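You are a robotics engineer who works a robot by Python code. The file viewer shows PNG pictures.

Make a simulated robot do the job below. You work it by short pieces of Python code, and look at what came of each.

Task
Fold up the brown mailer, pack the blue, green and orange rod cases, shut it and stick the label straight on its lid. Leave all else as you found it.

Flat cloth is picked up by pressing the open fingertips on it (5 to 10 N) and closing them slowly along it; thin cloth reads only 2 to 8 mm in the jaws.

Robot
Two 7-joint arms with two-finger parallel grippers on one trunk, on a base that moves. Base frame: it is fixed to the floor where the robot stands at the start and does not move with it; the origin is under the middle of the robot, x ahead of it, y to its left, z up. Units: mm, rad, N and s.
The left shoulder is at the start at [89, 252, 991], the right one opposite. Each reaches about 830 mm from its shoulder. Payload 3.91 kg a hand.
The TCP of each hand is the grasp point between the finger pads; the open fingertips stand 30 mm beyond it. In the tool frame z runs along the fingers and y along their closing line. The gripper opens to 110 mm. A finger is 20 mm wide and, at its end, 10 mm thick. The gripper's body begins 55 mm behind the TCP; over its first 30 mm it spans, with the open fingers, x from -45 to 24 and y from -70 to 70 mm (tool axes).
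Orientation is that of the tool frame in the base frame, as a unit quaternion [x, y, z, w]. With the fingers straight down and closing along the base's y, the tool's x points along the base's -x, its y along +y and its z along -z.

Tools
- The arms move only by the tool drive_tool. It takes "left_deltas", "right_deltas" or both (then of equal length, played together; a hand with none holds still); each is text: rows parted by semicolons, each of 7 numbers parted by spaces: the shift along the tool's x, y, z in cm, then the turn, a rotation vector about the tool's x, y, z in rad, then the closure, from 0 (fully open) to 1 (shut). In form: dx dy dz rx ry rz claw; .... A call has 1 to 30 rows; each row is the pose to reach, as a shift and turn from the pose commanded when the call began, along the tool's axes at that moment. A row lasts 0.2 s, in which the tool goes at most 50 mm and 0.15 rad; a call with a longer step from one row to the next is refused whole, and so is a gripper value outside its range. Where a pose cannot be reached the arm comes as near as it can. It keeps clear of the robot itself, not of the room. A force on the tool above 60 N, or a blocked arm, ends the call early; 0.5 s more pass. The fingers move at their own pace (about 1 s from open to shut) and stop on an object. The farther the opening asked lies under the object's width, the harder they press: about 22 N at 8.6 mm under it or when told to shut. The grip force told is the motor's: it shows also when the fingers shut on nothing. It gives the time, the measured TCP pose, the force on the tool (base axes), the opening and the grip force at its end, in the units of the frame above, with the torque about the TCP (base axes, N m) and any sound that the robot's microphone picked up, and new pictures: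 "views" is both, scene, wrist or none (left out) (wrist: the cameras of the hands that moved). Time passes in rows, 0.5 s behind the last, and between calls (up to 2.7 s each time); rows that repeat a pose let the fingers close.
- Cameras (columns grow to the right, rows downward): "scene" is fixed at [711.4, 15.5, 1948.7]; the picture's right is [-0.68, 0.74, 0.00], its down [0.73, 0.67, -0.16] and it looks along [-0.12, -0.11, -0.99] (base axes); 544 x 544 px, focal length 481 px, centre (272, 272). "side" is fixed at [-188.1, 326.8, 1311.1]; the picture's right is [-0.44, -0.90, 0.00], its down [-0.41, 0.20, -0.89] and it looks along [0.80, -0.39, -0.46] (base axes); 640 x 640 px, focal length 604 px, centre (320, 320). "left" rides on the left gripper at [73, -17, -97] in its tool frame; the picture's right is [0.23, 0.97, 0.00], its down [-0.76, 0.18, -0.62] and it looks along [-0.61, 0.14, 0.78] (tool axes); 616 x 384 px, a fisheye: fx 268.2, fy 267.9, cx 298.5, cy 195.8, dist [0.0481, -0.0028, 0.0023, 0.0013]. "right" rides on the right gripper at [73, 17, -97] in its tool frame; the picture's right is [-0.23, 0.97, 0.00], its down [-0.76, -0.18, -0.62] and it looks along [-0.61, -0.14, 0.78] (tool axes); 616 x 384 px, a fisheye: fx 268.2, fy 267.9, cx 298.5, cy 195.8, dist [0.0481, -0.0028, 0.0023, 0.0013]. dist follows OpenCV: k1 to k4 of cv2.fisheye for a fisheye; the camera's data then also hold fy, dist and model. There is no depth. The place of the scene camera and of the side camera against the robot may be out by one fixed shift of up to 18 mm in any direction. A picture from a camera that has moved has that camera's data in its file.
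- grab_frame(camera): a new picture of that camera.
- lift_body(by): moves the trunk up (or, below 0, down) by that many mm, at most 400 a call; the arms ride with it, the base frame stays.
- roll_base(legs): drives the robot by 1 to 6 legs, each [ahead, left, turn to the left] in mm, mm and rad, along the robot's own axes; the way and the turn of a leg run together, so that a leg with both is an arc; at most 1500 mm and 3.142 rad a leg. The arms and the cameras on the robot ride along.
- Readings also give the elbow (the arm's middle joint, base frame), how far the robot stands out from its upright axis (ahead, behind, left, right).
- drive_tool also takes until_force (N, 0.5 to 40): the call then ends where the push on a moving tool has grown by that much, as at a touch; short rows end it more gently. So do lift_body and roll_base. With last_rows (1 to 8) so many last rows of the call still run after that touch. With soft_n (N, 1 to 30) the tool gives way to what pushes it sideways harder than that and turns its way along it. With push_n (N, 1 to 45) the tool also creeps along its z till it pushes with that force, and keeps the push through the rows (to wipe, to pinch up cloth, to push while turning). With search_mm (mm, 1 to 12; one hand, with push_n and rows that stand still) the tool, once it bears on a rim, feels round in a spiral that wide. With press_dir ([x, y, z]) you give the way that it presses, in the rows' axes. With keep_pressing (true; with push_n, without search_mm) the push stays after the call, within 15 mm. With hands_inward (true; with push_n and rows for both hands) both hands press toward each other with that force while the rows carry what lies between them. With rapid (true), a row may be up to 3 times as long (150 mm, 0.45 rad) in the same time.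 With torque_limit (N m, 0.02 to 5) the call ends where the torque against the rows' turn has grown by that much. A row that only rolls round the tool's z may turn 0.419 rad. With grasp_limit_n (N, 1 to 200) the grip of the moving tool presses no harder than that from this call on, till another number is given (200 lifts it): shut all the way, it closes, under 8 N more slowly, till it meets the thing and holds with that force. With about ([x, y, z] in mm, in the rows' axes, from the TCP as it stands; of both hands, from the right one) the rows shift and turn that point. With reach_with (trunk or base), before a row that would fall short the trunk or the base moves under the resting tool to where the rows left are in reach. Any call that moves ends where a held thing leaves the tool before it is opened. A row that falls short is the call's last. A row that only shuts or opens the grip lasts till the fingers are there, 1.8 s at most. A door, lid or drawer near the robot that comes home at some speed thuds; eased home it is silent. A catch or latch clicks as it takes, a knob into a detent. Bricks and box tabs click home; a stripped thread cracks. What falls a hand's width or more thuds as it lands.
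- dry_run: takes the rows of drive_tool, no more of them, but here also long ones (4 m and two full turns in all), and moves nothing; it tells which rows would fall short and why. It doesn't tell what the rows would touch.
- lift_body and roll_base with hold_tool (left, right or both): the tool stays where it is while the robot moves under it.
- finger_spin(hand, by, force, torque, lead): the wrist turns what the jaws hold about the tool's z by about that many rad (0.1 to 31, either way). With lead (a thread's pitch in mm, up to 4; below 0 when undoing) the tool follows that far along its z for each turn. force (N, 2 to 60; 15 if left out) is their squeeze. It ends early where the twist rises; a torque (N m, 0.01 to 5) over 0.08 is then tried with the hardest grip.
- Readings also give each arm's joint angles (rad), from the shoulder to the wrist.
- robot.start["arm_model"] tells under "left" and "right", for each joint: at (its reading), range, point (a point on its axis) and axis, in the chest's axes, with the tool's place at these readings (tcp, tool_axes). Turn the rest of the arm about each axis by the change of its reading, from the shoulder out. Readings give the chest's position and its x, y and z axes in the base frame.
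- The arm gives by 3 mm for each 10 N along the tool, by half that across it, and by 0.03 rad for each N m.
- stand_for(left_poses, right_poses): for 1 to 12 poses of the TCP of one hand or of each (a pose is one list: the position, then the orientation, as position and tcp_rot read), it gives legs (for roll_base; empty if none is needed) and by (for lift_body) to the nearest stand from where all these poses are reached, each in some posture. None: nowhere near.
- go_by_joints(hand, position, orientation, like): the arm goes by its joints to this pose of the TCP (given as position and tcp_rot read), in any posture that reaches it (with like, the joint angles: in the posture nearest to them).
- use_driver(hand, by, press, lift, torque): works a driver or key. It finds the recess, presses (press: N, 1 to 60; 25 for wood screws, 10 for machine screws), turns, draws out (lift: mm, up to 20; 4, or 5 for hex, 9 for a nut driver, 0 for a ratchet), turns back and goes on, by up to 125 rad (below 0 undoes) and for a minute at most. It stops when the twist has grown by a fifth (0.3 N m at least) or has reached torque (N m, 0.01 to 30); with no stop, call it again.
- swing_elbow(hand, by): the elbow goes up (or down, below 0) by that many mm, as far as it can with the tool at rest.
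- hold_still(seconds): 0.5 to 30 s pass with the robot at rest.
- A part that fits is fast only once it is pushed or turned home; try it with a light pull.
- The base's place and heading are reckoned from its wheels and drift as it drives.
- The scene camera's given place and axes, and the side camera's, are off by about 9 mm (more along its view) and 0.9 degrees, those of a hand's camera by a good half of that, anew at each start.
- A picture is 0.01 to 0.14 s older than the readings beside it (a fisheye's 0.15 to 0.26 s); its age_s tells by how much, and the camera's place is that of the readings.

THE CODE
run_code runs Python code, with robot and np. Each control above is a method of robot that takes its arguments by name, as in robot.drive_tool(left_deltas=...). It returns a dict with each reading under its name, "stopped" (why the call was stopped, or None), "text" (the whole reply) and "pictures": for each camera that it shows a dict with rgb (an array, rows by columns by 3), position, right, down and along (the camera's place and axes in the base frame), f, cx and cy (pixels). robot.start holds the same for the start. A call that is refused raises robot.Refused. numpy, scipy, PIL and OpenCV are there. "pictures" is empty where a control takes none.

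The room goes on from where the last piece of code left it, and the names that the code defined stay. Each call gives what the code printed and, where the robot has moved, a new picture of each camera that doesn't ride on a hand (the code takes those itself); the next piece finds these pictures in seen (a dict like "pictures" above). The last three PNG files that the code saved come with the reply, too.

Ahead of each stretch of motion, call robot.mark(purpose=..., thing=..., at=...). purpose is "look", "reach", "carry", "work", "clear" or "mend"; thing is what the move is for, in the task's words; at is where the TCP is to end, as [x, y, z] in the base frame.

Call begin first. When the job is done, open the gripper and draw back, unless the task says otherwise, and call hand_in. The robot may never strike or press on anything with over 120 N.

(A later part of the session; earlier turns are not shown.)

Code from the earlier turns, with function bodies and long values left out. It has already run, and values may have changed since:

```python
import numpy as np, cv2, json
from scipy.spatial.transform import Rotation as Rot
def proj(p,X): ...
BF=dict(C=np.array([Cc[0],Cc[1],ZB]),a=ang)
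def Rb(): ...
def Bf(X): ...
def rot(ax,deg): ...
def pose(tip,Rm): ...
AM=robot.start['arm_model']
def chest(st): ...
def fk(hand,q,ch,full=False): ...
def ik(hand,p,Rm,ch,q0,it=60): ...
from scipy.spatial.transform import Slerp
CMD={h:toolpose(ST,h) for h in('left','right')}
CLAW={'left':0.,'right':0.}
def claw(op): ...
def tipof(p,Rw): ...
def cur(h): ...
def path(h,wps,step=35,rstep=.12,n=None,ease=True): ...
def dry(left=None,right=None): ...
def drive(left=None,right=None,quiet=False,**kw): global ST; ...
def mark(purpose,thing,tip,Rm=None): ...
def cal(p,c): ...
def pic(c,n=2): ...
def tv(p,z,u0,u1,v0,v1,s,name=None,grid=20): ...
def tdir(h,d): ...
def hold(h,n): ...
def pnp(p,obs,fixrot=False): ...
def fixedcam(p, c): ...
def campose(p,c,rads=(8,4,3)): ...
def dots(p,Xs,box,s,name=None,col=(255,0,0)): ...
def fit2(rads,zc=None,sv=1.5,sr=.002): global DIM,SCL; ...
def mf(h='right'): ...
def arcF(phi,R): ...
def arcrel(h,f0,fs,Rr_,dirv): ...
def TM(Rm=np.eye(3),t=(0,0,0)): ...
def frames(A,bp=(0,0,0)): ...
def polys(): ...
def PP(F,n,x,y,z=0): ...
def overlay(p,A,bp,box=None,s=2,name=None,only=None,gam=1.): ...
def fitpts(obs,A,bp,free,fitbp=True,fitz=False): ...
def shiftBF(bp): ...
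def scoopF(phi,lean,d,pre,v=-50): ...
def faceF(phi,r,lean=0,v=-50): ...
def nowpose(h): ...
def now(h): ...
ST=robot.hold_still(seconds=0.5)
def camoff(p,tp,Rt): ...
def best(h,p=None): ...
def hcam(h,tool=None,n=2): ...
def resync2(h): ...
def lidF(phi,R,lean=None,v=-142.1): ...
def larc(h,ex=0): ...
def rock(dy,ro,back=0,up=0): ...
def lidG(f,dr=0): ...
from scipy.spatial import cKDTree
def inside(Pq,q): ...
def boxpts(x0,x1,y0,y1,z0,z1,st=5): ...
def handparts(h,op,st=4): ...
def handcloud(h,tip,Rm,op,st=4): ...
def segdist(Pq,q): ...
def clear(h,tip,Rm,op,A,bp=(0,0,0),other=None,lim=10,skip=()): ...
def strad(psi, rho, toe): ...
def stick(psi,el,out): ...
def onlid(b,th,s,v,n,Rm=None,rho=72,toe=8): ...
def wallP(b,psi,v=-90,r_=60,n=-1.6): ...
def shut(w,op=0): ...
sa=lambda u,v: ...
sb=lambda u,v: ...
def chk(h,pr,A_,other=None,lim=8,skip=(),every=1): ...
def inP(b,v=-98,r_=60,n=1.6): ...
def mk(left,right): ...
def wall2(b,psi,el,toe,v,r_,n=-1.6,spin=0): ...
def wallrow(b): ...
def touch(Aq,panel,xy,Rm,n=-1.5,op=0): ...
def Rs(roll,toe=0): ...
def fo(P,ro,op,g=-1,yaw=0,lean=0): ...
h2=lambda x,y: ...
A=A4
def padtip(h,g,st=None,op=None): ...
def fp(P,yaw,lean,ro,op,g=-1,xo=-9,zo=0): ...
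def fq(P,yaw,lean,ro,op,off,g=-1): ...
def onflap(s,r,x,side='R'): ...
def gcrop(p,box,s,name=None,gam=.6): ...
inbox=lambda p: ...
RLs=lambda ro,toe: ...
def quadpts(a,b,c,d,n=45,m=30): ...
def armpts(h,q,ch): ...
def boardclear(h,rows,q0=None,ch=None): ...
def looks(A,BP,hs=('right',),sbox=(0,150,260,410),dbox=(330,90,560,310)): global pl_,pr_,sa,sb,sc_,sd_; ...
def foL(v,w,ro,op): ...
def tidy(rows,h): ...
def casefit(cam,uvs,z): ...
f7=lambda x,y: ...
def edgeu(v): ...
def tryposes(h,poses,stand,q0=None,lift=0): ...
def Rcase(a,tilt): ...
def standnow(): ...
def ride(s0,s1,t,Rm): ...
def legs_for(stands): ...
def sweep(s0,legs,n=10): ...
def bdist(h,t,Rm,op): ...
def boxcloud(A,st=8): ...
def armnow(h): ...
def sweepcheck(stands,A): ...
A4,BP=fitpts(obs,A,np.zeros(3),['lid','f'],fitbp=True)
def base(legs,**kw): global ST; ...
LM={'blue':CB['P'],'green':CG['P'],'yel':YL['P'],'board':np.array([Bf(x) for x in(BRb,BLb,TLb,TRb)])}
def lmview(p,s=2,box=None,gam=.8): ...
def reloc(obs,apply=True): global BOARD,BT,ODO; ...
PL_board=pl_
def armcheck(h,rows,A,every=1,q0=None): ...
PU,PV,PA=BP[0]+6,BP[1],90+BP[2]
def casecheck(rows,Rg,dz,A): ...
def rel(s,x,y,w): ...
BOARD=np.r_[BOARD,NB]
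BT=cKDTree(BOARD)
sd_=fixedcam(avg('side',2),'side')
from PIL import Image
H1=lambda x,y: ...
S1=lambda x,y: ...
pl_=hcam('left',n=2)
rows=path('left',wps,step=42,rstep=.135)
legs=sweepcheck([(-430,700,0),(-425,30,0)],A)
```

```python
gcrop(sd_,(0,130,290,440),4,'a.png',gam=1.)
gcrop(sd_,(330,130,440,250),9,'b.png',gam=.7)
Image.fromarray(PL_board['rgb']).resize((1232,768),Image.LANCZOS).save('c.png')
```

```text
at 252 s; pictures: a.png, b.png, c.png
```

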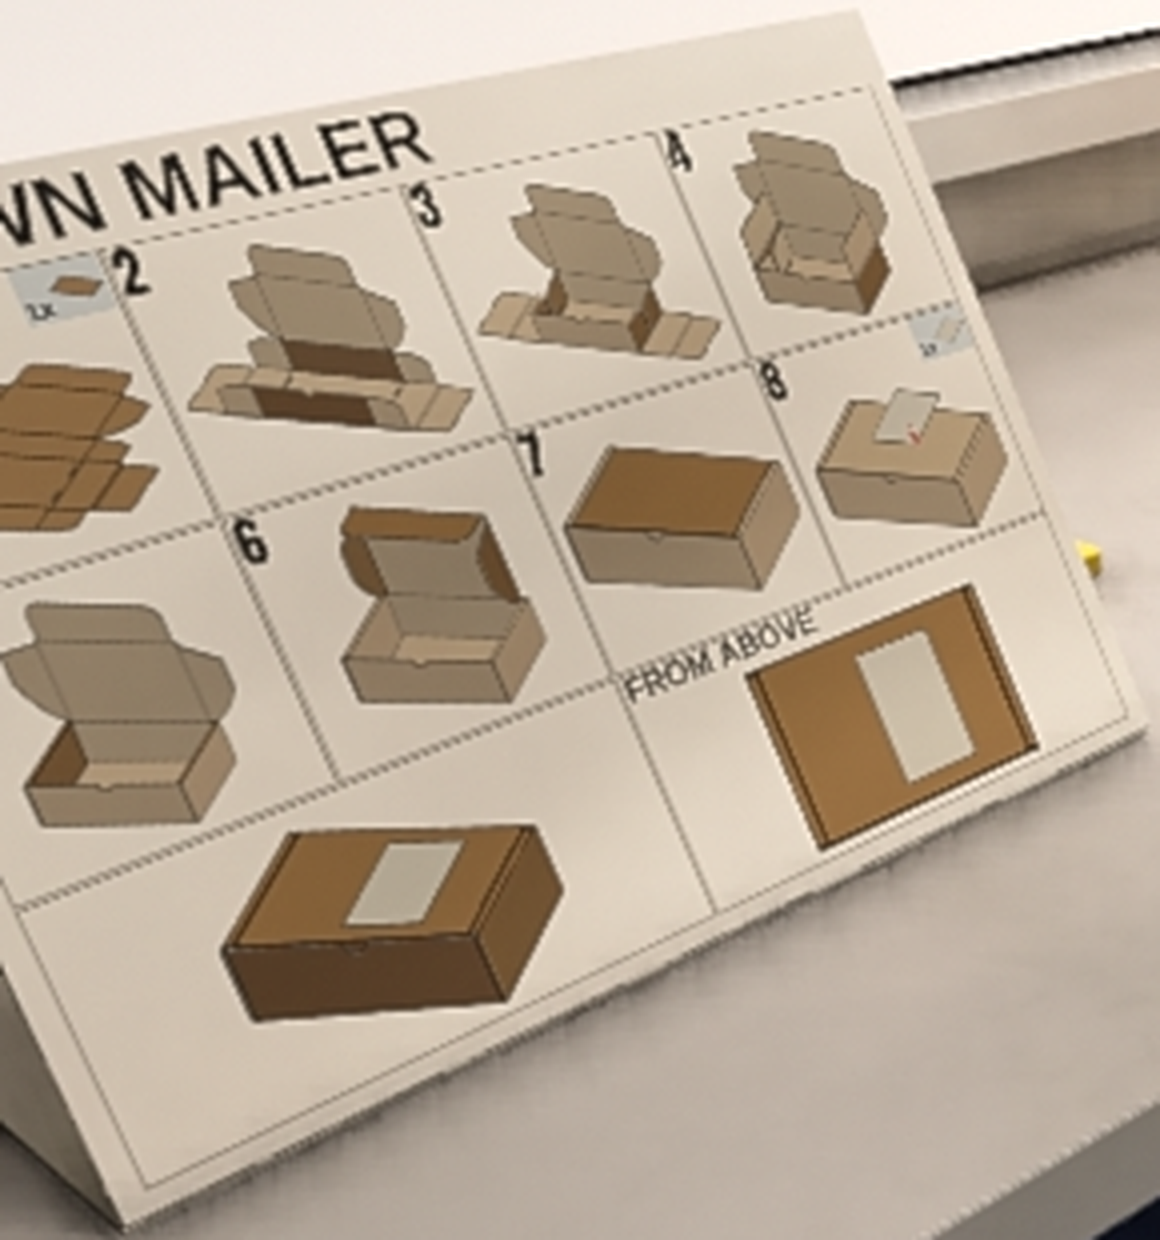

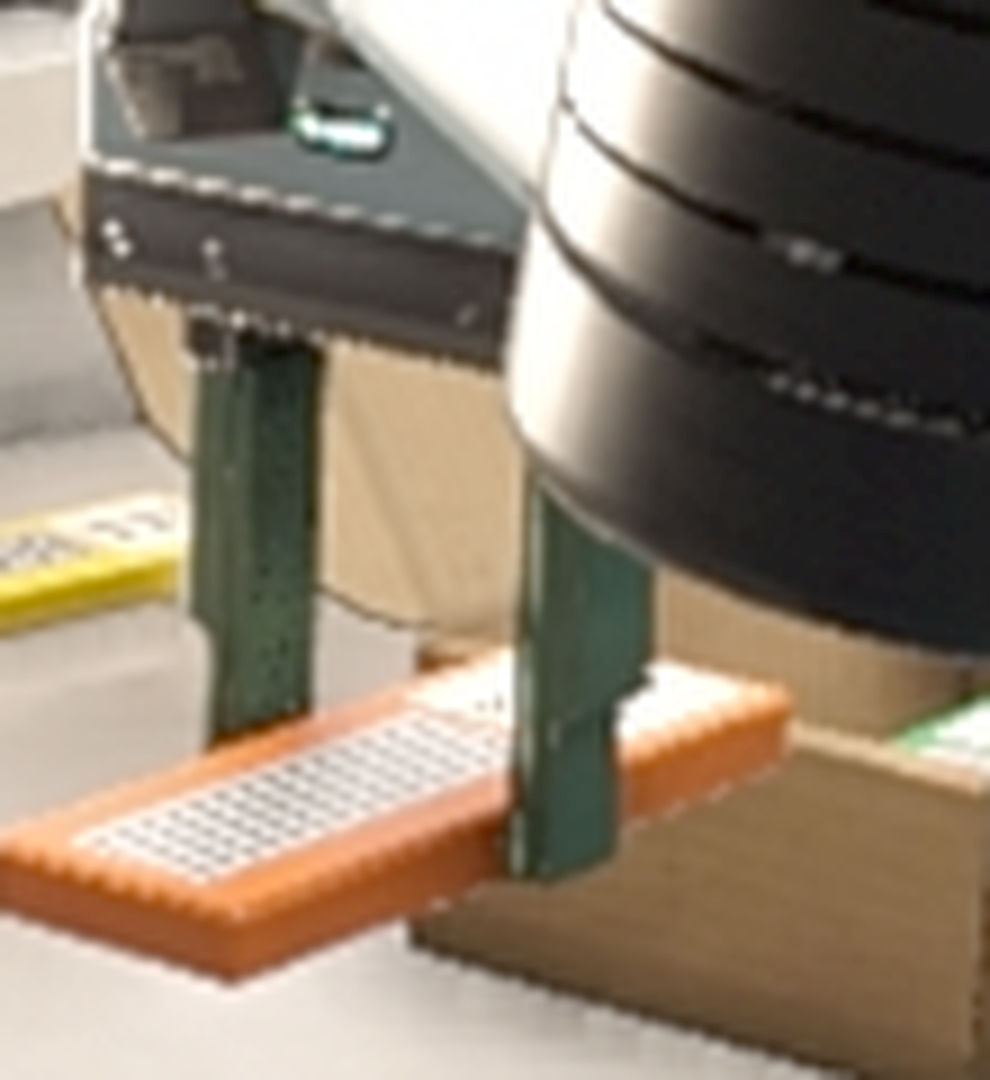

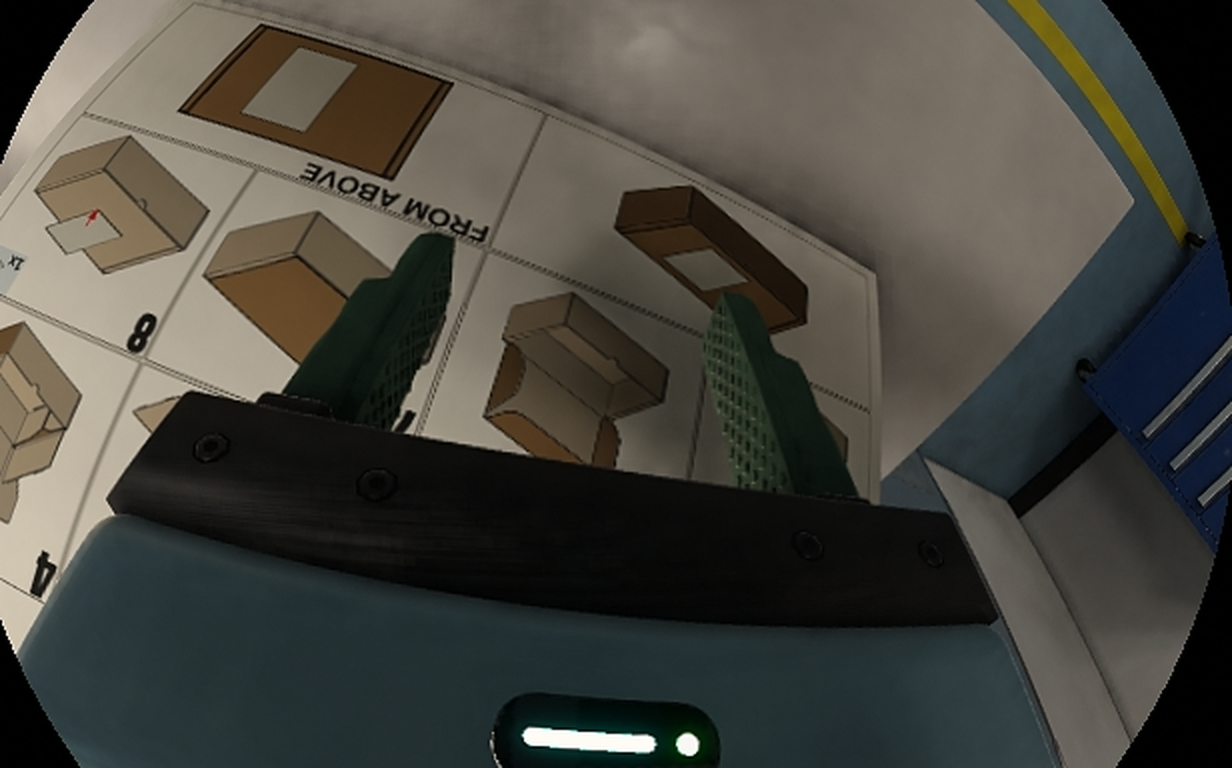

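```python
Rp=Rcase(PA,0)
wps=[((-45,190,135),Rp),((2,30,108),Rp),((PU-1,PV-3,52),Rp)]
rows=path('left',wps,step=45)
print(len(rows),[r[0].round().tolist() for r in rows]); print(casecheck(rows,Rp,2.4,A)); o=armcheck('left',rows,A)
rr=dry(left=rows)
```

```text
14 [[-116.0, 383.0, 150.0], [-106.0, 357.0, 149.0], [-95.0, 329.0, 147.0], [-83.0, 298.0, 145.0], [-70.0, 264.0, 142.0], [-58.0, 228.0, 139.0], [-45.0, 191.0, 135.0], [-32.0, 151.0, 131.0], [-19.0, 110.0, 127.0], [-8.0, 74.0, 121.0], [-1.0, 45.0, 114.0], [3.0, 26.0, 105.0], [4.0, 12.0, 82.0], [5.0, 2.0, 52.0]]
[195, 170, 144, 117, 90, 68, 60, 56, 52, 46, 39, 35, 33, 36]
box arm/hand 114 43 board arm/hand 211 172 ik 0 q [ 2.06  0.12 -1.88  1.64  1.68 -1.27 -0.1 ] el [-49. 293. 359.]
every row is in reach
at 252 s; pictures: scene, side
```

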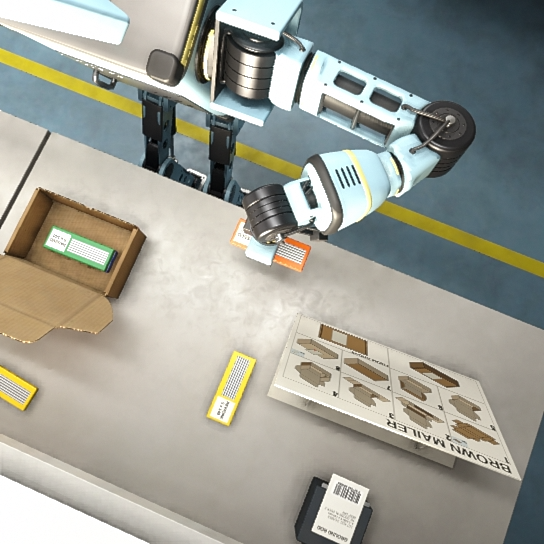

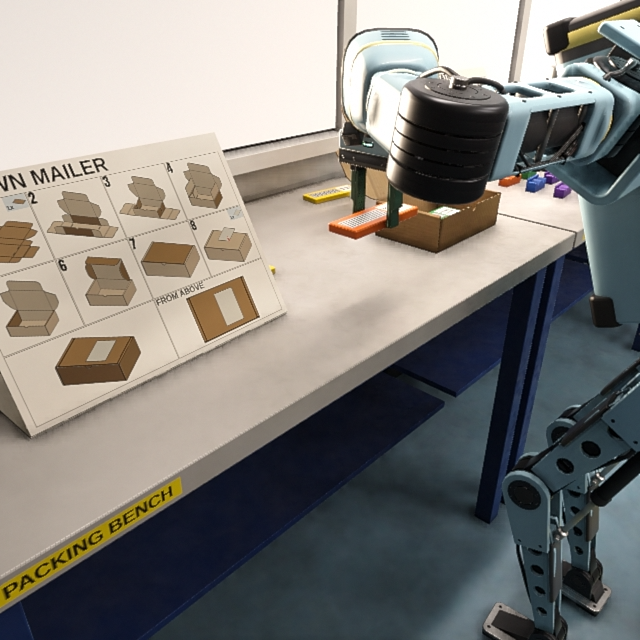

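```python
mark('carry','orange rod case',(PU,PV,30),Rp)
r=drive(left=rows)
pl_=hcam('left',n=3); overlay(pl_,A,BP,None,2,'a.png',gam=.7); gcrop(pl_,(0,0,616,384),2,'b.png',gam=.7)
```

```text
>> left joints allow a turn about the tool's z of: [2.793, -3.142] | stops so far: 2
L tip [ 5.5  0.3 51. ] cmd [ 5.1  2.4 52. ] dR [-0.2  0.  -0.1] F [ 0.6 -0.6 -0.7] T [-0.01  0.   -0.02] op 53.4 g 21.6 q [ 2.04  0.12 -1.86  1.65  1.66 -1.28 -0.1 ]
R tip [-159.  -406.9  150.5] cmd [-158.4 -407.9  150.1] dR [0. 0. 0.] F [ 0.2 -0.3 -0.6] T [ 0.01 -0.04 -0.02] op 50.4 g 0.0 q [ 1.91  1.89 -1.4   2.33  1.81 -1.56  1.52]
at 255 s; pictures: scene, side, a.png, b.png
```

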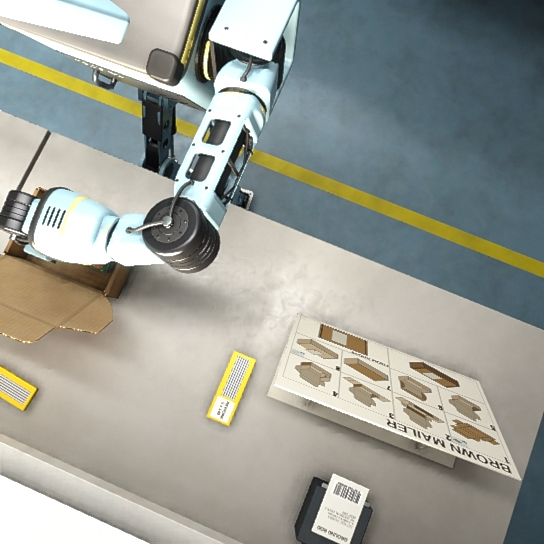

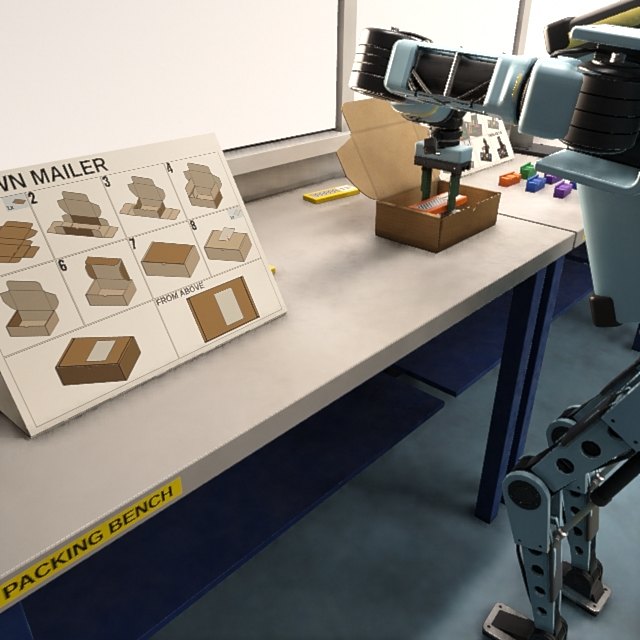

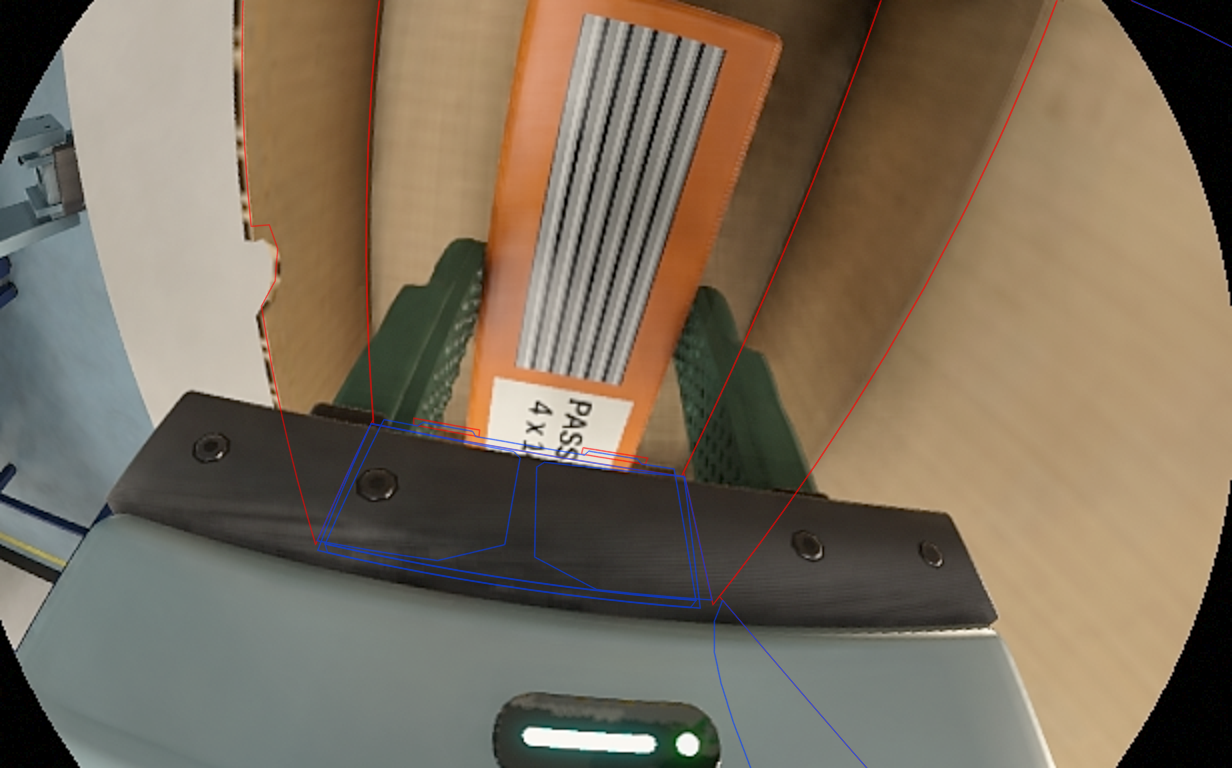

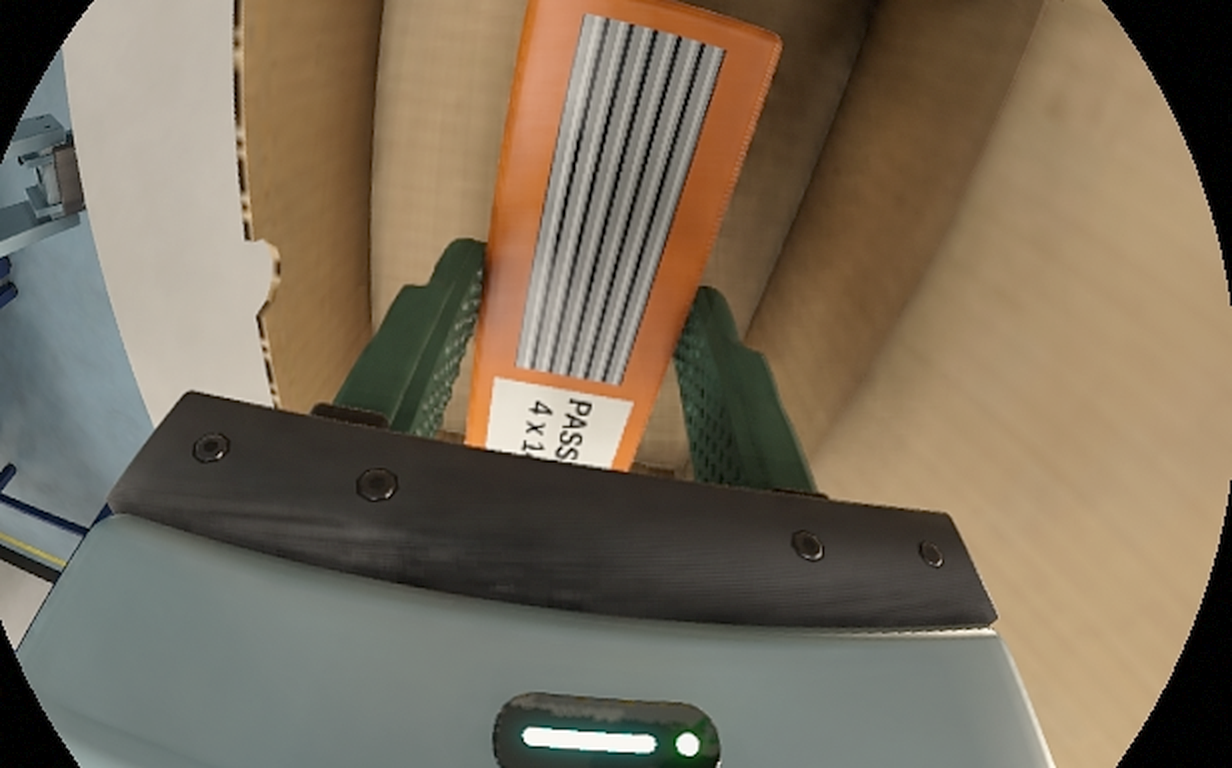

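```python
t,Rm=cur('left')
rows=[(np.array([t[0]-1,t[1],w]),Rm,CLAW['left']) for w in (46,41,37,33,30,27,24,22)]
r=drive(left=rows,until_force=3.5)
```

```text
STOPPED: stopped in row 6 (left hand): the force on the tool changed by as much as was asked; the commanded pose now lies on the row's line, as far along as the tool got
  >> left joints allow a turn about the tool's z of: [2.793, -3.142] | stops so far: 2 | stopped in row 6 (left hand): the force on the tool changed by as much as was asked; the commanded pose now lies on the row's line, as far along as the tool got
L tip [ 3.7  0.7 31.1] cmd [ 3.7  0.7 31.1] dR [0. 0. 0.] F [ 0.  -0.2 -0.4] T [ 0.08  0.01 -0.01] op 53.4 g 22.4 q [ 2.02  0.11 -1.89  1.64  1.64 -1.25 -0.1 ]
R tip [-159.  -406.9  150.4] cmd [-158.4 -407.9  150.1] dR [0. 0. 0.] F [-0.2 -0.1  0.3] T [ 0.   -0.04 -0.02] op 50.4 g 0.1 q [ 1.91  1.89 -1.41  2.33  1.81 -1.56  1.52]
at 257 s; pictures: scene, side
```

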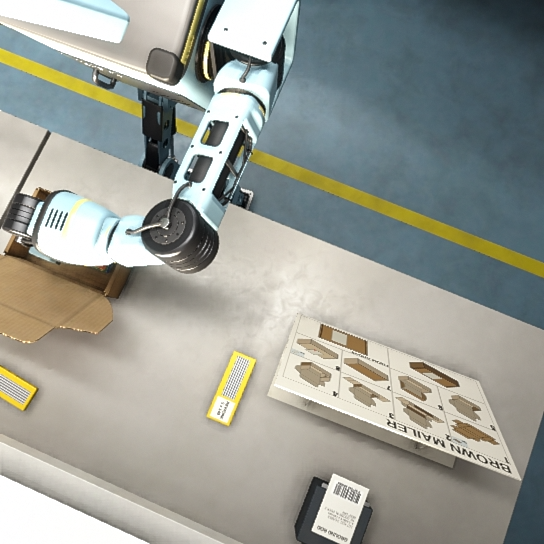

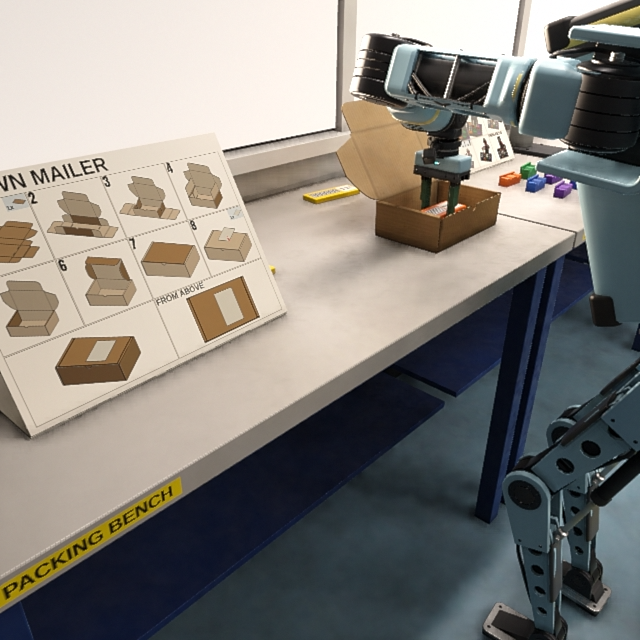

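```python
def pinch(Aq,g,xf,d,s,bp=None,n=0):
    F=frames(Aq,BP if bp is None else bp); M=F['tf'][:3,:3]; P=PP(F,'tf',xf,g*(104.7-d),n)
    z=-g*M[:,1]; x=s*M[:,0]; return P,np.c_[x,np.cross(z,x),z]
def side(g,cam,toe=0,dip=0):
    """hand from the side g, pointing inward; cam: angle of the camera side from +u (0) over up (90) to -u (180); toe>0: tips toward -u; dip>0: tips down"""
    z=np.array([0,-g,0.]); x=np.array([np.cos(np.radians(cam)),0,np.sin(np.radians(cam))])
    return rot('z',-g*toe)@rot('x',g*dip)@np.c_[x,np.cross(z,x),z]
print(side(1,0,20,20)[:,2],side(-1,0,20,20)[:,2])
for h in('left','right'): print(h,np.round(AM[h]['range'],2).tolist())
def seqik(h,poses,q0=None,Aq=None,steps=6):
    q=np.array(ST[h+'_joint angles'] if q0 is None else q0); ch=chest(ST); t0,R0_=cur(h) if q0 is None else poses[0][:2]
    for t,Rm in [p[:2] for p in poses]:
        sl=Slerp([0,1],Rot.from_matrix([R0_,Rm]))
        for a in np.linspace(0,1,steps+1)[1:]: q,e1,e2=ik(h,*pose(t0+a*(np.asarray(t)-t0),sl(a).as_matrix()),ch,q,it=25)
        sh,el,wr=armpts(h,q,ch); t0,R0_=np.asarray(t,float),Rm
        hc=np.concatenate(list(handcloud(h,np.asarray(t,float),Rm,10,8).values()))
        print(np.round(t).astype(int),f"d{np.linalg.norm(wr-sh):.0f} e{e1:.0f}/{e2:.2f} board fa{BT.query(np.linspace(el,wr,12))[0].min()-62:.0f} h{BT.query(hc@Rb().T+BF['C'])[0].min():.0f} low{hc[:,2].min():.0f} el",Bf(el).round().astype(int),'q',q.round(2))
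    return q
A1={**A,'lid':4,'tf':103}; A2={**A1,'wL':120}; A3={**A1,'wL':83,'wR':83,'tf':80}; A4={**A3,'lid':70,'tf':100,'wL':90,'wR':90}; A5={**A4,'lid':75}
print('R'); seqik('right',[pinch(A,-1,40,-30,1),pinch(A,-1,40,20,1),pinch({**A1,'tf':50,'lid':-10},-1,40,20,1),pinch(A1,-1,40,20,1),(touch(A1,'wR',(45,95),side(-1,170,15)),side(-1,170,15)),(touch({**A1,'wR':120},'wR',(45,95),side(-1,170,-10)),side(-1,170,-10)),((-40,-30,140),side(-1,170,0,45)),((-55,-30,75),side(-1,170,0,45))])
print('L'); seqik('left',[((4,0,110),cur('left')[1]),((0,170,200),side(1,-45,0,50)),(touch(A1,'wL',(45,-95),side(1,0,15)),side(1,0,15)),(touch(A2,'wL',(45,-95),side(1,0,-10)),side(1,0,-10)),pinch(A3,1,42,14,-1),pinch({**A4,'lid':40},1,42,14,-1),pinch(A4,1,42,14,-1),pinch(A5,1,42,14,-1)])
```

```text
[-0.3213938  -0.88302222 -0.34202014] [-0.3213938   0.88302222 -0.34202014]
left [[-1.15, 2.97], [-0.4, 2.57], [-2.57, 2.57], [0.03, 2.51], [-2.86, 2.86], [-2.01, 2.01], [-3.0, 3.0]]
right [[-1.15, 2.97], [-0.4, 2.57], [-2.57, 2.57], [0.03, 2.51], [-2.86, 2.86], [-2.01, 2.01], [-3.0, 3.0]]
R
[ 186 -133  228] d585 e0/0.00 board fa51 h51 low167 el [-123 -397  205] q [ 1.42  0.62 -0.81  1.04  2.53 -1.33  2.31]
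[187 -83 228] d577 e0/0.00 board fa54 h54 low167 el [-116 -347  165] q [ 1.3   0.43 -0.49  1.1   2.18 -1.35  2.47]
[ 92 -81 250] d480 e0/0.00 board fa147 h148 low188 el [-176 -356   99] q [ 1.    0.44 -0.21  1.64  1.99 -1.33  1.55]
[ 41 -80 213] d438 e0/0.00 board fa176 h176 low145 el [-227 -349   59] q [ 0.79  0.4  -0.1   1.83  1.93 -1.36  0.4 ]
[  89 -152  168] d568 e0/0.00 board fa54 h54 low101 el [-159 -370  125] q [ 1.1   0.49 -0.32  1.16  2.2  -1.76  0.4 ]
[ 38 -88 168] d420 e0/0.00 board fa187 h187 low101 el [-277 -374   49] q [ 0.62  0.49 -0.13  1.91  1.91 -1.15  0.7 ]
[-40 -30 140] d343 e0/0.00 board fa304 h309 low128 el [-178 -420  150] q [ 1.13  0.7  -0.71  2.2   1.5  -1.37  1.37]
[-55 -30  75] d341 e0/0.00 board fa293 h295 low63 el [-203 -445  153] q [ 1.08  0.81 -0.91  2.21  1.43 -1.15  1.29]
L
[  4   0 110] d478 e0/0.00 board fa220 h366 low110 el [-48 303 352] q [ 2.02  0.15 -1.66  1.65  1.65 -1.49 -0.1 ]
[  0 170 200] d384 e0/0.00 board fa173 h191 low189 el [-183  550  301] q [ 1.75  1.01 -1.22  2.05  1.95 -1.2  -1.37]
[ 96 158 168] d564 e0/0.00 board fa67 h91 low104 el [-150  399  117] q [ 1.11  0.39 -0.33  1.19  2.12 -1.69 -2.89]
[ 42  96 168] d418 e0/0.00 board fa143 h143 low104 el [-265  370   27] q [ 0.64  0.28 -0.13  1.92  1.69 -1.22 -2.53]
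[ 42  95 230] d440 e0/0.00 board fa134 h136 low162 el [-204  381   62] q [ 0.86  0.31 -0.18  1.82  1.85 -1.35 -2.29]
[-33  97 164] d390 e0/0.30 board fa148 h148 low102 el [-291  274    6] q [ 0.55 -0.04  0.13  2.03  1.61 -1.72 -3.  ]
[-63  97  93] d401 e0/1.04 board fa146 h146 low31 el [-347  266   -4] q [ 0.38 -0.06  0.15  1.99  1.58 -1.76 -3.  ]
[-64  97  80] d407 e0/1.17 board fa145 h145 low19 el [-352  268   -5] q [ 0.36 -0.06  0.15  1.96  1.58 -1.75 -3.  ]
at 257 s; pictures: none, as the robot has not moved
```

```python
def swing(h,q,t,Rm,wz,ch=None):
    ch=ch or chest(ST); q=np.array(q,float); p,Rw=pose(t,Rm)
    for k in range(200):
        tt,Rt,pp,ax=fk(h,q,ch,True); J=np.r_[np.cross(ax,tt-pp).T/300,ax.T]; nv=np.linalg.svd(J)[2][-1]
        e0=Bf(armpts(h,q,ch)[1])[2]; e1=Bf(armpts(h,q+.01*nv,ch)[1])[2]; gr=(e1-e0)/.01
        if abs(wz-e0)<2 or abs(gr)<15: break
        q=q+nv*np.clip((wz-e0)/gr,-.05,.05); q,_,_=ik(h,p,Rw,ch,q,it=4)
    return q
Rseq=[pinch(A,-1,40,-30,1),pinch(A,-1,40,20,1),pinch({**A1,'tf':50,'lid':-10},-1,40,20,1),pinch(A1,-1,40,20,1),(touch(A1,'wR',(45,95),side(-1,130,15)),side(-1,130,15)),(touch({**A1,'wR':120},'wR',(45,95),side(-1,130,-10)),side(-1,130,-10)),((-40,-30,140),side(-1,130,0,45)),((-55,-30,75),side(-1,130,0,45))]
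q=seqik('right',Rseq[:1])
for wz in (300,380):
    q1=swing('right',q,*Rseq[0],wz); print('R from',wz); seqik('right',Rseq,q0=q1)
print('L')
Lseq=[((4,0,110),cur('left')[1]),((0,170,200),side(1,180,0,55)),(touch(A1,'wL',(45,-95),side(1,90,15)),side(1,90,15)),(touch(A2,'wL',(45,-95),side(1,90,-10)),side(1,90,-10)),pinch(A3,1,42,14,-1),pinch({**A4,'lid':40},1,42,14,-1),pinch(A4,1,42,14,-1),pinch(A5,1,42,14,-1)]
seqik('left',Lseq)
q=seqik('left',Lseq[:3])
for wz in (330,):
    q1=swing('left',q,*Lseq[2],wz); print('L from',wz); seqik('left',Lseq[2:],q0=q1)
```

```text
[ 186 -133  228] d585 e0/0.00 board fa51 h51 low167 el [-123 -397  205] q [ 1.42  0.62 -0.81  1.04  2.53 -1.33  2.31]
R from 300
[ 186 -133  228] d585 e0/0.00 board fa51 h51 low167 el [-122 -370  175] q [ 1.31  0.5  -0.49  1.04  2.25 -1.44  2.43]
[187 -83 228] d577 e0/0.00 board fa54 h54 low167 el [-116 -340  160] q [ 1.28  0.4  -0.44  1.1   2.13 -1.38  2.49]
[ 92 -81 250] d480 e0/0.00 board fa147 h148 low188 el [-176 -354   98] q [ 0.99  0.43 -0.2   1.64  1.98 -1.34  1.56]
[ 41 -80 213] d438 e0/0.00 board fa176 h176 low145 el [-227 -348   59] q [ 0.78  0.4  -0.1   1.83  1.92 -1.36  0.4 ]
[  92 -152  168] d570 e0/0.00 board fa52 h52 low107 el [-158 -374  130] q [ 1.11  0.51 -0.36  1.15  2.23 -1.74  1.08]
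[ 37 -89 168] d419 e0/0.00 board fa187 h188 low107 el [-277 -378   51] q [ 0.62  0.5  -0.14  1.91  1.93 -1.14  1.4 ]
[-40 -30 140] d343 e0/0.00 board fa304 h309 low128 el [-178 -421  151] q [ 1.13  0.7  -0.72  2.2   1.5  -1.37  2.07]
[-55 -30  75] d341 e0/0.00 board fa293 h295 low63 el [-204 -443  150] q [ 1.07  0.8  -0.89  2.21  1.42 -1.17  1.99]
R from 380
[ 186 -133  228] d585 e0/0.00 board fa51 h51 low167 el [-122 -370  175] q [ 1.31  0.5  -0.49  1.04  2.25 -1.44  2.43]
[187 -83 228] d577 e0/0.00 board fa54 h54 low167 el [-116 -340  160] q [ 1.28  0.4  -0.44  1.1   2.13 -1.38  2.49]
[ 92 -81 250] d480 e0/0.00 board fa147 h148 low188 el [-176 -354   98] q [ 0.99  0.43 -0.2   1.64  1.98 -1.34  1.56]
[ 41 -80 213] d438 e0/0.00 board fa176 h176 low145 el [-227 -348   59] q [ 0.78  0.4  -0.1   1.83  1.92 -1.36  0.4 ]
[  92 -152  168] d570 e0/0.00 board fa52 h52 low107 el [-158 -374  130] q [ 1.11  0.51 -0.36  1.15  2.23 -1.74  1.08]
[ 37 -89 168] d419 e0/0.00 board fa187 h188 low107 el [-277 -378   51] q [ 0.62  0.5  -0.14  1.91  1.93 -1.14  1.4 ]
[-40 -30 140] d343 e0/0.00 board fa304 h309 low128 el [-178 -421  151] q [ 1.13  0.7  -0.72  2.2   1.5  -1.37  2.07]
[-55 -30  75] d341 e0/0.00 board fa293 h295 low63 el [-204 -443  150] q [ 1.07  0.8  -0.89  2.21  1.42 -1.17  1.99]
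L
[  4   0 110] d478 e0/0.00 board fa220 h366 low110 el [-48 303 352] q [ 2.02  0.15 -1.66  1.65  1.65 -1.49 -0.1 ]
[  0 170 200] d385 e0/0.00 board fa182 h210 low191 el [-174  544  321] q [ 1.87  0.99 -1.32  2.05  1.93 -1.23  1.03]
[ 96 158 168] d564 e0/0.00 board fa50 h91 low107 el [-146  448  158] q [ 1.23  0.58 -0.75  1.19  2.46 -1.5   1.67]
[ 42  96 168] d418 e0/0.00 board fa127 h143 low107 el [-253  453   71] q [ 0.73  0.57 -0.41  1.92  1.95 -0.9   2.09]
[ 42  95 230] d443 e20/0.32 board fa105 h136 low162 el [-169  532  261] q [ 1.61  0.93 -1.44  1.81  2.86 -0.73  3.  ]
[-33  97 164] d390 e0/0.00 board fa125 h148 low102 el [-249  532  150] q [ 0.91  0.91 -0.83  2.03  2.47 -0.74  2.48]
[-63  97  93] d401 e0/0.00 board fa134 h146 low31 el [-317  484   69] q [ 0.51  0.69 -0.49  1.98  2.15 -0.97  2.  ]
[-64  97  80] d408 e0/0.00 board fa139 h145 low19 el [-334  453   44] q [ 0.43  0.57 -0.36  1.96  2.03 -1.09  1.95]
[  4   0 110] d478 e0/0.00 board fa220 h366 low110 el [-48 303 352] q [ 2.02  0.15 -1.66  1.65  1.65 -1.49 -0.1 ]
[  0 170 200] d385 e0/0.00 board fa182 h210 low191 el [-174  544  321] q [ 1.87  0.99 -1.32  2.05  1.93 -1.23  1.03]
[ 96 158 168] d564 e0/0.00 board fa50 h91 low107 el [-146  448  158] q [ 1.23  0.58 -0.75  1.19  2.46 -1.5   1.67]
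L from 330
[ 96 158 168] d564 e0/0.00 board fa59 h91 low107 el [-149  423  132] q [ 1.15  0.48 -0.51  1.19  2.27 -1.6   1.76]
[ 42  96 168] d418 e0/0.00 board fa131 h143 low107 el [-257  438   60] q [ 0.71  0.51 -0.35  1.92  1.89 -0.96  2.12]
[ 42  95 230] d443 e20/0.32 board fa105 h136 low162 el [-169  532  261] q [ 1.61  0.93 -1.44  1.81  2.86 -0.73  3.  ]
[-33  97 164] d390 e0/0.00 board fa125 h148 low102 el [-249  532  150] q [ 0.91  0.91 -0.83  2.03  2.47 -0.74  2.48]
[-63  97  93] d401 e0/0.00 board fa134 h146 low31 el [-317  484   69] q [ 0.51  0.69 -0.49  1.98  2.15 -0.97  2.  ]
[-64  97  80] d408 e0/0.00 board fa139 h145 low19 el [-334  453   44] q [ 0.43  0.57 -0.36  1.96  2.03 -1.09  1.95]
at 257 s; pictures: none, as the robot has not moved
```

```python
def flip(q):
    q=np.array(q,float); q[4]-=np.pi*np.sign(q[4]); q[5]*=-1; q[6]-=np.pi*np.sign(q[6]); return q
def posture(h,t,Rm,wz,q0):
    q,e1,e2=ik(h,*pose(t,Rm),chest(ST),q0,it=60); return swing(h,q,t,Rm,wz)
qR=posture('right',*Rseq[0],380,[1.8,.6,-1.5,1.0,0,1.2,-1]); print(qR.round(2)); seqik('right',Rseq,q0=qR)
qL=posture('left',*Lseq[2],350,[1.8,.6,-1.5,1.2,0,1.4,-1.5]); print(qL.round(2)); seqik('left',Lseq[2:],q0=qL)
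```

```text
[ 2.19  0.54 -2.57  1.04  0.83  1.41 -1.54]
[ 186 -133  228] d585 e0/0.00 board fa51 h51 low167 el [-114 -420  287] q [ 1.79  0.73 -1.63  1.04  0.05  1.23 -1.16]
[187 -83 228] d577 e0/0.00 board fa54 h54 low167 el [-107 -404  262] q [ 1.68  0.67 -1.41  1.1  -0.13  1.12 -1.07]
[ 92 -81 250] d480 e0/0.00 board fa147 h148 low188 el [-175 -461  216] q [ 1.37  0.87 -0.98  1.64 -0.46  0.92 -2.02]
[ 41 -80 213] d438 e0/0.00 board fa176 h176 low145 el [-229 -392   84] q [ 0.82  0.56 -0.25  1.83 -1.07  1.2  -2.82]
[  92 -152  168] d570 e0/0.00 board fa52 h52 low107 el [-158 -392  145] q [ 1.16  0.58 -0.52  1.15 -0.78  1.67 -2.12]
[ 37 -89 168] d419 e0/0.00 board fa187 h188 low107 el [-270 -440  100] q [ 0.7   0.75 -0.39  1.91 -0.96  0.89 -1.89]
[-40 -30 140] d343 e0/0.00 board fa306 h309 low128 el [-171 -448  198] q [ 1.31  0.82 -0.94  2.2  -1.56  1.18 -1.07]
[-55 -30  75] d341 e0/0.00 board fa294 h295 low63 el [-190 -460  190] q [ 1.25  0.88 -1.11  2.21 -1.66  1.01 -1.13]
[ 2.09  0.54 -2.48  1.19  0.61  1.48 -2.26]
[ 96 158 168] d564 e0/0.00 board fa39 h91 low107 el [-124  481  249] q [ 1.64  0.72 -1.55  1.19 -0.09  1.36 -1.83]
[ 42  96 168] d418 e0/0.00 board fa110 h143 low107 el [-203  538  209] q [ 1.31  0.96 -1.27  1.92 -0.23  0.48 -1.77]
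[ 42  95 230] d440 e0/0.00 board fa109 h136 low162 el [-164  533  286] q [ 1.75  0.94 -1.62  1.82  0.04  0.71 -0.08]
[-33  97 164] d390 e0/0.00 board fa122 h148 low102 el [-223  552  210] q [ 1.25  1.02 -1.27  2.03 -0.28  0.63 -0.99]
[-63  97  93] d401 e0/0.00 board fa120 h146 low31 el [-260  542  156] q [ 0.91  0.97 -1.08  1.98 -0.46  0.69 -1.56]
[-64  97  80] d408 e0/0.00 board fa120 h145 low19 el [-271  534  138] q [ 0.82  0.93 -0.98  1.96 -0.55  0.73 -1.61]
at 257 s; pictures: none, as the robot has not moved
```

```python
def pinch2(Aq,g,xf,d,s,dip=0,back=0,bp=None):
    """tip centre at xf from the crease, d in from the side edge; dip: tips toward the crease; back: drawn back along the fingers"""
    F=frames(Aq,BP if bp is None else bp); M=F['tf'][:3,:3]; P=PP(F,'tf',xf,g*(104.7-d),0); c_,s_=np.cos(np.radians(dip)),np.sin(np.radians(dip))
    z=-g*M[:,1]*c_-M[:,0]*s_; x=s*(M[:,0]*c_-g*M[:,1]*s_); return P-back*z,np.c_[x,np.cross(z,x),z]
def ik0(hand,p,Rm,ch,q0,it=12):
    q=np.array(q0,float); rg=np.array(AM[hand]['range'])
    for k in range(it):
        t,Rt,pp,ax=fk(hand,q,ch,True); e=np.r_[(p-t)/300,Rot.from_matrix(Rm@Rt.T).as_rotvec()]
        J=np.r_[np.cross(ax,t-pp).T/300,ax.T]; dq=J.T@np.linalg.solve(J@J.T+1e-3*np.eye(6),e); n=np.abs(dq).max()
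        q=np.clip(q+dq*min(1,.3/max(n,1e-9)),rg[:,0],rg[:,1])
    t,Rt=fk(hand,q,ch); return q,np.linalg.norm(p-t),np.linalg.norm(Rot.from_matrix(Rm@Rt.T).as_rotvec())
def seq0(h,poses,q0=None,steps=10,say=True):
    q=np.array(ST[h+'_joint angles'] if q0 is None else q0); ch=chest(ST); t0,R0_=cur(h) if q0 is None else poses[0][:2]
    for t,Rm in [p[:2] for p in poses]:
        sl=Slerp([0,1],Rot.from_matrix([R0_,Rm]))
        for a in np.linspace(0,1,steps+1)[1:]: q,e1,e2=ik0(h,*pose(t0+a*(np.asarray(t)-t0),sl(a).as_matrix()),ch,q)
        sh,el,wr=armpts(h,q,ch); t0,R0_=np.asarray(t,float),Rm
        hc=np.concatenate(list(handcloud(h,np.asarray(t,float),Rm,10,8).values()))
        if say: print(np.round(t).astype(int),f"d{np.linalg.norm(wr-sh):.0f} e{e1:.0f}/{e2:.2f} board fa{BT.query(np.linspace(el,wr,12))[0].min()-62:.0f} h{BT.query(hc@Rb().T+BF['C'])[0].min():.0f} low{hc[:,2].min():.0f} el",Bf(el).round().astype(int),'q',q.round(2))
    return q
A1={**A,'lid':-2,'tf':0}; A3={**A1,'wL':83,'wR':83}; A4={**A3,'lid':70,'tf':100,'wL':90,'wR':90}; A5={**A4,'lid':75}
st=lambda Aq,g,w,Rm:(touch({**Aq,'wL' if g>0 else 'wR':w},'wL' if g>0 else 'wR',(50,-g*100),Rm),Rm)
Lseq=[pinch2(A,1,32,55,1,8,80),pinch2(A,1,32,55,1,8),pinch2(A1,1,32,55,1,8),pinch2(A1,1,32,55,1,8,90),st(A1,1,0,side(1,0,15,20)),st(A1,1,122,side(1,0,-30,20)),pinch2(A3,1,42,14,-1,0,50),pinch2(A3,1,42,14,-1),pinch2({**A3,'tf':70,'lid':10},1,42,14,-1),pinch2({**A4,'lid':40},1,42,14,-1),pinch2(A4,1,42,14,-1),pinch2(A5,1,42,14,-1)]
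for wz in (300,340):
    qL=posture('left',*Lseq[0],wz,[1.8,.6,-1.5,1.2,0,1.4,-1.5]); print('L',wz); seq0('left',Lseq,q0=qL)
Rseq=[((60,-260,260),side(-1,90,10,55)),st(A1,-1,0,side(-1,90,15,45)),st(A1,-1,122,side(-1,90,-30,45)),pinch2(A3,-1,18,55,1,40,90),pinch2(A3,-1,18,55,1,40),((0,-200,280),side(-1,90,0,50)),((-40,-30,140),side(-1,90,0,55)),((-55,-30,75),side(-1,90,0,55))]
print('R'); seq0('right',Rseq)
```

```text
L 300
[194 130 231] d605 e0/0.00 board fa68 h118 low185 el [-80 424 300] q [ 1.85  0.53 -1.66  0.88 -0.05  1.31 -1.08]
[186  51 222] d595 e0/0.00 board fa117 h187 low175 el [-69 397 295] q [ 1.84  0.44 -1.66  0.97 -0.05  1.13 -1.08]
[101  53 253] d492 e0/0.00 board fa120 h173 low218 el [-114  482  305] q [ 1.85  0.73 -1.58  1.59 -0.2   0.75 -1.41]
[105 142 266] d500 e0/0.00 board fa74 h88 low231 el [-149  523  312] q [ 1.87  0.89 -1.56  1.55 -0.18  0.95 -1.42]
[108 163 172] d555 e0/0.00 board fa55 h84 low140 el [-109  477  341] q [ 2.03  0.7  -2.01  1.25 -0.07  1.25 -0.24]
[ 49  92 178] d336 e0/0.00 board fa185 h219 low146 el [-168  538  358] q [ 2.14  0.95 -2.08  2.23 -0.03 -0.21 -0.01]
[104 144 263] d501 e0/0.00 board fa73 h79 low166 el [-133  492  405] q [ 2.32  0.74 -2.38  1.54  0.65  1.08  1.09]
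[103  94 263] d494 e0/0.00 board fa111 h129 low166 el [-116  471  405] q [ 2.29  0.67 -2.33  1.58  0.71  0.98  1.05]
[ 27  96 232] d425 e0/0.00 board fa121 h140 low164 el [-159  532  341] q [ 2.05  0.92 -2.02  1.89  0.4   0.72 -0.32]
[-33  97 164] d390 e0/0.00 board fa124 h148 low102 el [-195  554  269] q [ 1.66  1.03 -1.77  2.03  0.16  0.62 -1.38]
[-63  97  93] d401 e0/0.00 board fa117 h146 low31 el [-216  551  219] q [ 1.37  1.02 -1.64  1.98  0.04  0.63 -1.99]
[-64  97  80] d408 e0/0.00 board fa114 h145 low19 el [-217  549  210] q [ 1.32  1.01 -1.62  1.96  0.02  0.64 -2.09]
L 340
[194 130 231] d605 e0/0.00 board fa74 h118 low185 el [-74 414 338] q [ 2.02  0.48 -2.07  0.88  0.32  1.33 -1.24]
[186  51 222] d595 e0/0.00 board fa126 h187 low175 el [-63 386 337] q [ 2.01  0.39 -2.05  0.97  0.34  1.15 -1.27]
[101  53 253] d492 e0/0.00 board fa131 h173 low218 el [-109  473  364] q [ 2.11  0.69 -1.96  1.59  0.23  0.75 -1.72]
[105 142 266] d500 e0/0.00 board fa79 h88 low231 el [-144  514  370] q [ 2.17  0.85 -2.01  1.55  0.18  0.95 -1.69]
[108 163 172] d555 e0/0.00 board fa65 h84 low140 el [-97 446 393] q [ 2.24  0.57 -2.45  1.25  0.31  1.27 -0.49]
[ 49  92 178] d336 e0/0.00 board fa177 h219 low146 el [-178  547  312] q [ 1.89  1.   -1.78  2.23  0.57 -0.26 -0.7 ]
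[104 144 263] d501 e0/0.00 board fa75 h79 low166 el [-126  472  431] q [ 2.41  0.65 -2.57  1.54  0.8   1.16  0.99]
[103  94 263] d494 e0/0.00 board fa117 h129 low166 el [-111  450  432] q [ 2.39  0.58 -2.51  1.58  0.87  1.06  0.94]
[ 27  96 232] d425 e0/0.00 board fa125 h140 low164 el [-151  520  374] q [ 2.21  0.86 -2.24  1.89  0.6   0.78 -0.48]
[-33  97 164] d390 e0/0.00 board fa125 h148 low102 el [-182  549  297] q [ 1.84  1.   -1.99  2.03  0.36  0.64 -1.55]
[-63  97  93] d401 e0/0.00 board fa116 h146 low31 el [-198  548  243] q [ 1.55  1.01 -1.87  1.98  0.24  0.64 -2.16]
[-64  97  80] d408 e0/0.00 board fa113 h145 low19 el [-199  546  233] q [ 1.5   0.99 -1.84  1.96  0.22  0.66 -2.26]
R
[  60 -260  260] d502 e0/0.00 board fa240 h196 low254 el [-190 -496  346] q [ 1.99  1.05 -1.31  1.54  2.17 -1.65  2.  ]
[ 102 -157  171] d529 e0/0.00 board fa133 h133 low164 el [-133 -445  299] q [ 1.79  0.82 -1.34  1.4   2.2  -1.43  1.86]
[ 43 -86 178] d345 e0/0.29 board fa308 h263 low171 el [-183 -491  308] q [ 1.81  1.03 -1.41  2.2   1.44 -0.87  3.  ]
[ 102 -115  297] d509 e0/0.00 board fa219 h207 low288 el [-130 -443  333] q [ 1.92  0.81 -1.2   1.5   2.22 -1.37  2.38]
[ 98 -46 239] d492 e0/0.00 board fa211 h211 low230 el [-111 -420  310] q [ 1.84  0.72 -1.27  1.59  2.13 -1.18  2.44]
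[   0 -200  280] d416 e0/0.00 board fa314 h271 low274 el [-227 -519  338] q [ 1.93  1.18 -1.19  1.92  2.19 -1.42  2.39]
[-40 -30 140] d346 e0/0.00 board fa323 h330 low134 el [-136 -449  297] q [ 1.79  0.84 -1.43  2.19  1.66 -1.06  2.89]
[-55 -30  75] d339 e0/0.00 board fa310 h318 low69 el [-145 -451  267] q [ 1.68  0.85 -1.52  2.22  1.48 -0.96  2.9 ]
at 257 s; pictures: none, as the robot has not moved
```

```python
t,Rm=cur('left'); c0=CLAW['left']; t1=t+[0,0,-2]
rows=[(t1,Rm,c0),(t1,Rm,claw(68))]
sv=CMD['left']; CMD['left']=pose(t1,Rm); CLAW['left']=claw(68)
rows2=path('left',[(t1+[0,0,40],Rm,68),((2,25,112),Rm,60),((10,150,165),rot('x',-8)@Rm,40),((30,290,205),rot('x',-20)@Rm,30)],step=46)
CMD['left']=sv; CLAW['left']=c0
rows=rows+[r_ for r_ in rows2]
ops=[110*(1-r_[2]) for r_ in rows]
# keep the opening in two clean steps
rows=[(a,b,claw(68) if (i>0 and a[2]<100) else (claw(30) if i>0 else c_)) for i,(a,b,c_) in enumerate(rows)]
print([(r_[0].round().tolist(),round(110*(1-r_[2]))) for r_ in rows]); o=armcheck('left',rows,A); 
qe=seq0('left',[rows[-1]])
pre=pinch2(A,1,32,55,1,8,85); qL=posture('left',*pre,325,[1.8,.6,-1.5,1.2,0,1.4,-1.5]); print(qL.round(2))
def jpath(h,q0,q1,Aq,op,n=16):
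    ch=chest(ST); XT=cKDTree(boxcloud(Aq)); BB=cKDTree((BOARD-BF['C'])@Rb())
    for a in np.linspace(0,1,n+1):
        q=q0+a*(q1-q0); p,Rw=fk(h,q,ch); t=tipof(p,Rw); Rm=Rb().T@Rw; sh,el,wr=[Bf(x) for x in armpts(h,q,ch)]
        hc=np.concatenate(list(handcloud(h,t,Rm,op,8).values())); P=np.linspace(el,wr,12)
        print(t.round().astype(int),'wr',wr.round().astype(int),'el',el.round().astype(int),'box',round(XT.query(hc)[0].min()),'board',round(BB.query(hc)[0].min()),round(BB.query(P)[0].min()-62),'low',round(hc[:,2].min()))
jpath('left',qe,qL,A,30)
```

```text
[([4.0, 1.0, 29.0], 36), ([4.0, 1.0, 29.0], 68), ([4.0, 1.0, 57.0], 68), ([3.0, 5.0, 85.0], 68), ([2.0, 25.0, 112.0], 30), ([3.0, 53.0, 131.0], 30), ([5.0, 91.0, 146.0], 30), ([8.0, 132.0, 159.0], 30), ([12.0, 169.0, 171.0], 30), ([16.0, 204.0, 182.0], 30), ([21.0, 235.0, 191.0], 30), ([25.0, 263.0, 199.0], 30), ([30.0, 290.0, 205.0], 30)]
box arm/hand 102 27 board arm/hand 164 129 ik 0 q [ 2.21  1.08 -1.67  1.87  1.99 -1.43 -0.81] el [-204.  562.  375.]
[ 30 290 205] d428 e0/0.00 board fa164 h129 low202 el [-205  562  379] q [ 2.24  1.08 -1.7   1.87  2.   -1.41 -0.81]
[ 1.96  0.51 -1.93  0.87  0.19  1.33 -1.19]
[ 30 290 205] wr [ 31 365 412] el [-205  562  379] box 146 board 129 164 low 201
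[ 87 285 203] wr [ 47 365 404] el [-195  555  379] box 116 board 106 151 low 195
[142 283 207] wr [ 64 365 395] el [-185  548  378] box 106 board 88 139 low 194
[193 283 217] wr [ 79 365 386] el [-175  541  376] box 104 board 83 128 low 200
[237 283 231] wr [ 94 365 377] el [-165  533  374] box 124 board 88 117 low 211
[274 281 249] wr [108 365 367] el [-156  525  372] box 137 board 100 106 low 227
[303 275 269] wr [121 365 357] el [-147  517  369] box 143 board 108 97 low 241
[323 267 289] wr [134 364 346] el [-138  508  366] box 153 board 103 90 low 248
[334 253 306] wr [146 364 336] el [-130  500  363] box 161 board 99 83 low 253
[337 236 319] wr [157 363 325] el [-121  491  359] box 165 board 97 76 low 254
[333 216 326] wr [168 362 315] el [-114  481  355] box 156 board 96 71 low 251
[321 195 327] wr [178 361 305] el [-107  472  350] box 145 board 97 68 low 243
[303 174 320] wr [187 360 294] el [-100  462  346] box 132 board 98 66 low 232
[280 156 305] wr [195 358 284] el [-93 452 341] box 101 board 101 64 low 222
[254 143 285] wr [203 357 275] el [-87 442 336] box 66 board 105 64 low 213
[225 135 259] wr [210 355 266] el [-82 431 331] box 37 board 109 65 low 204
[194 135 232] wr [216 353 257] el [-77 421 325] box 32 board 114 67 low 185
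at 257 s; pictures: none, as the robot has not moved
```

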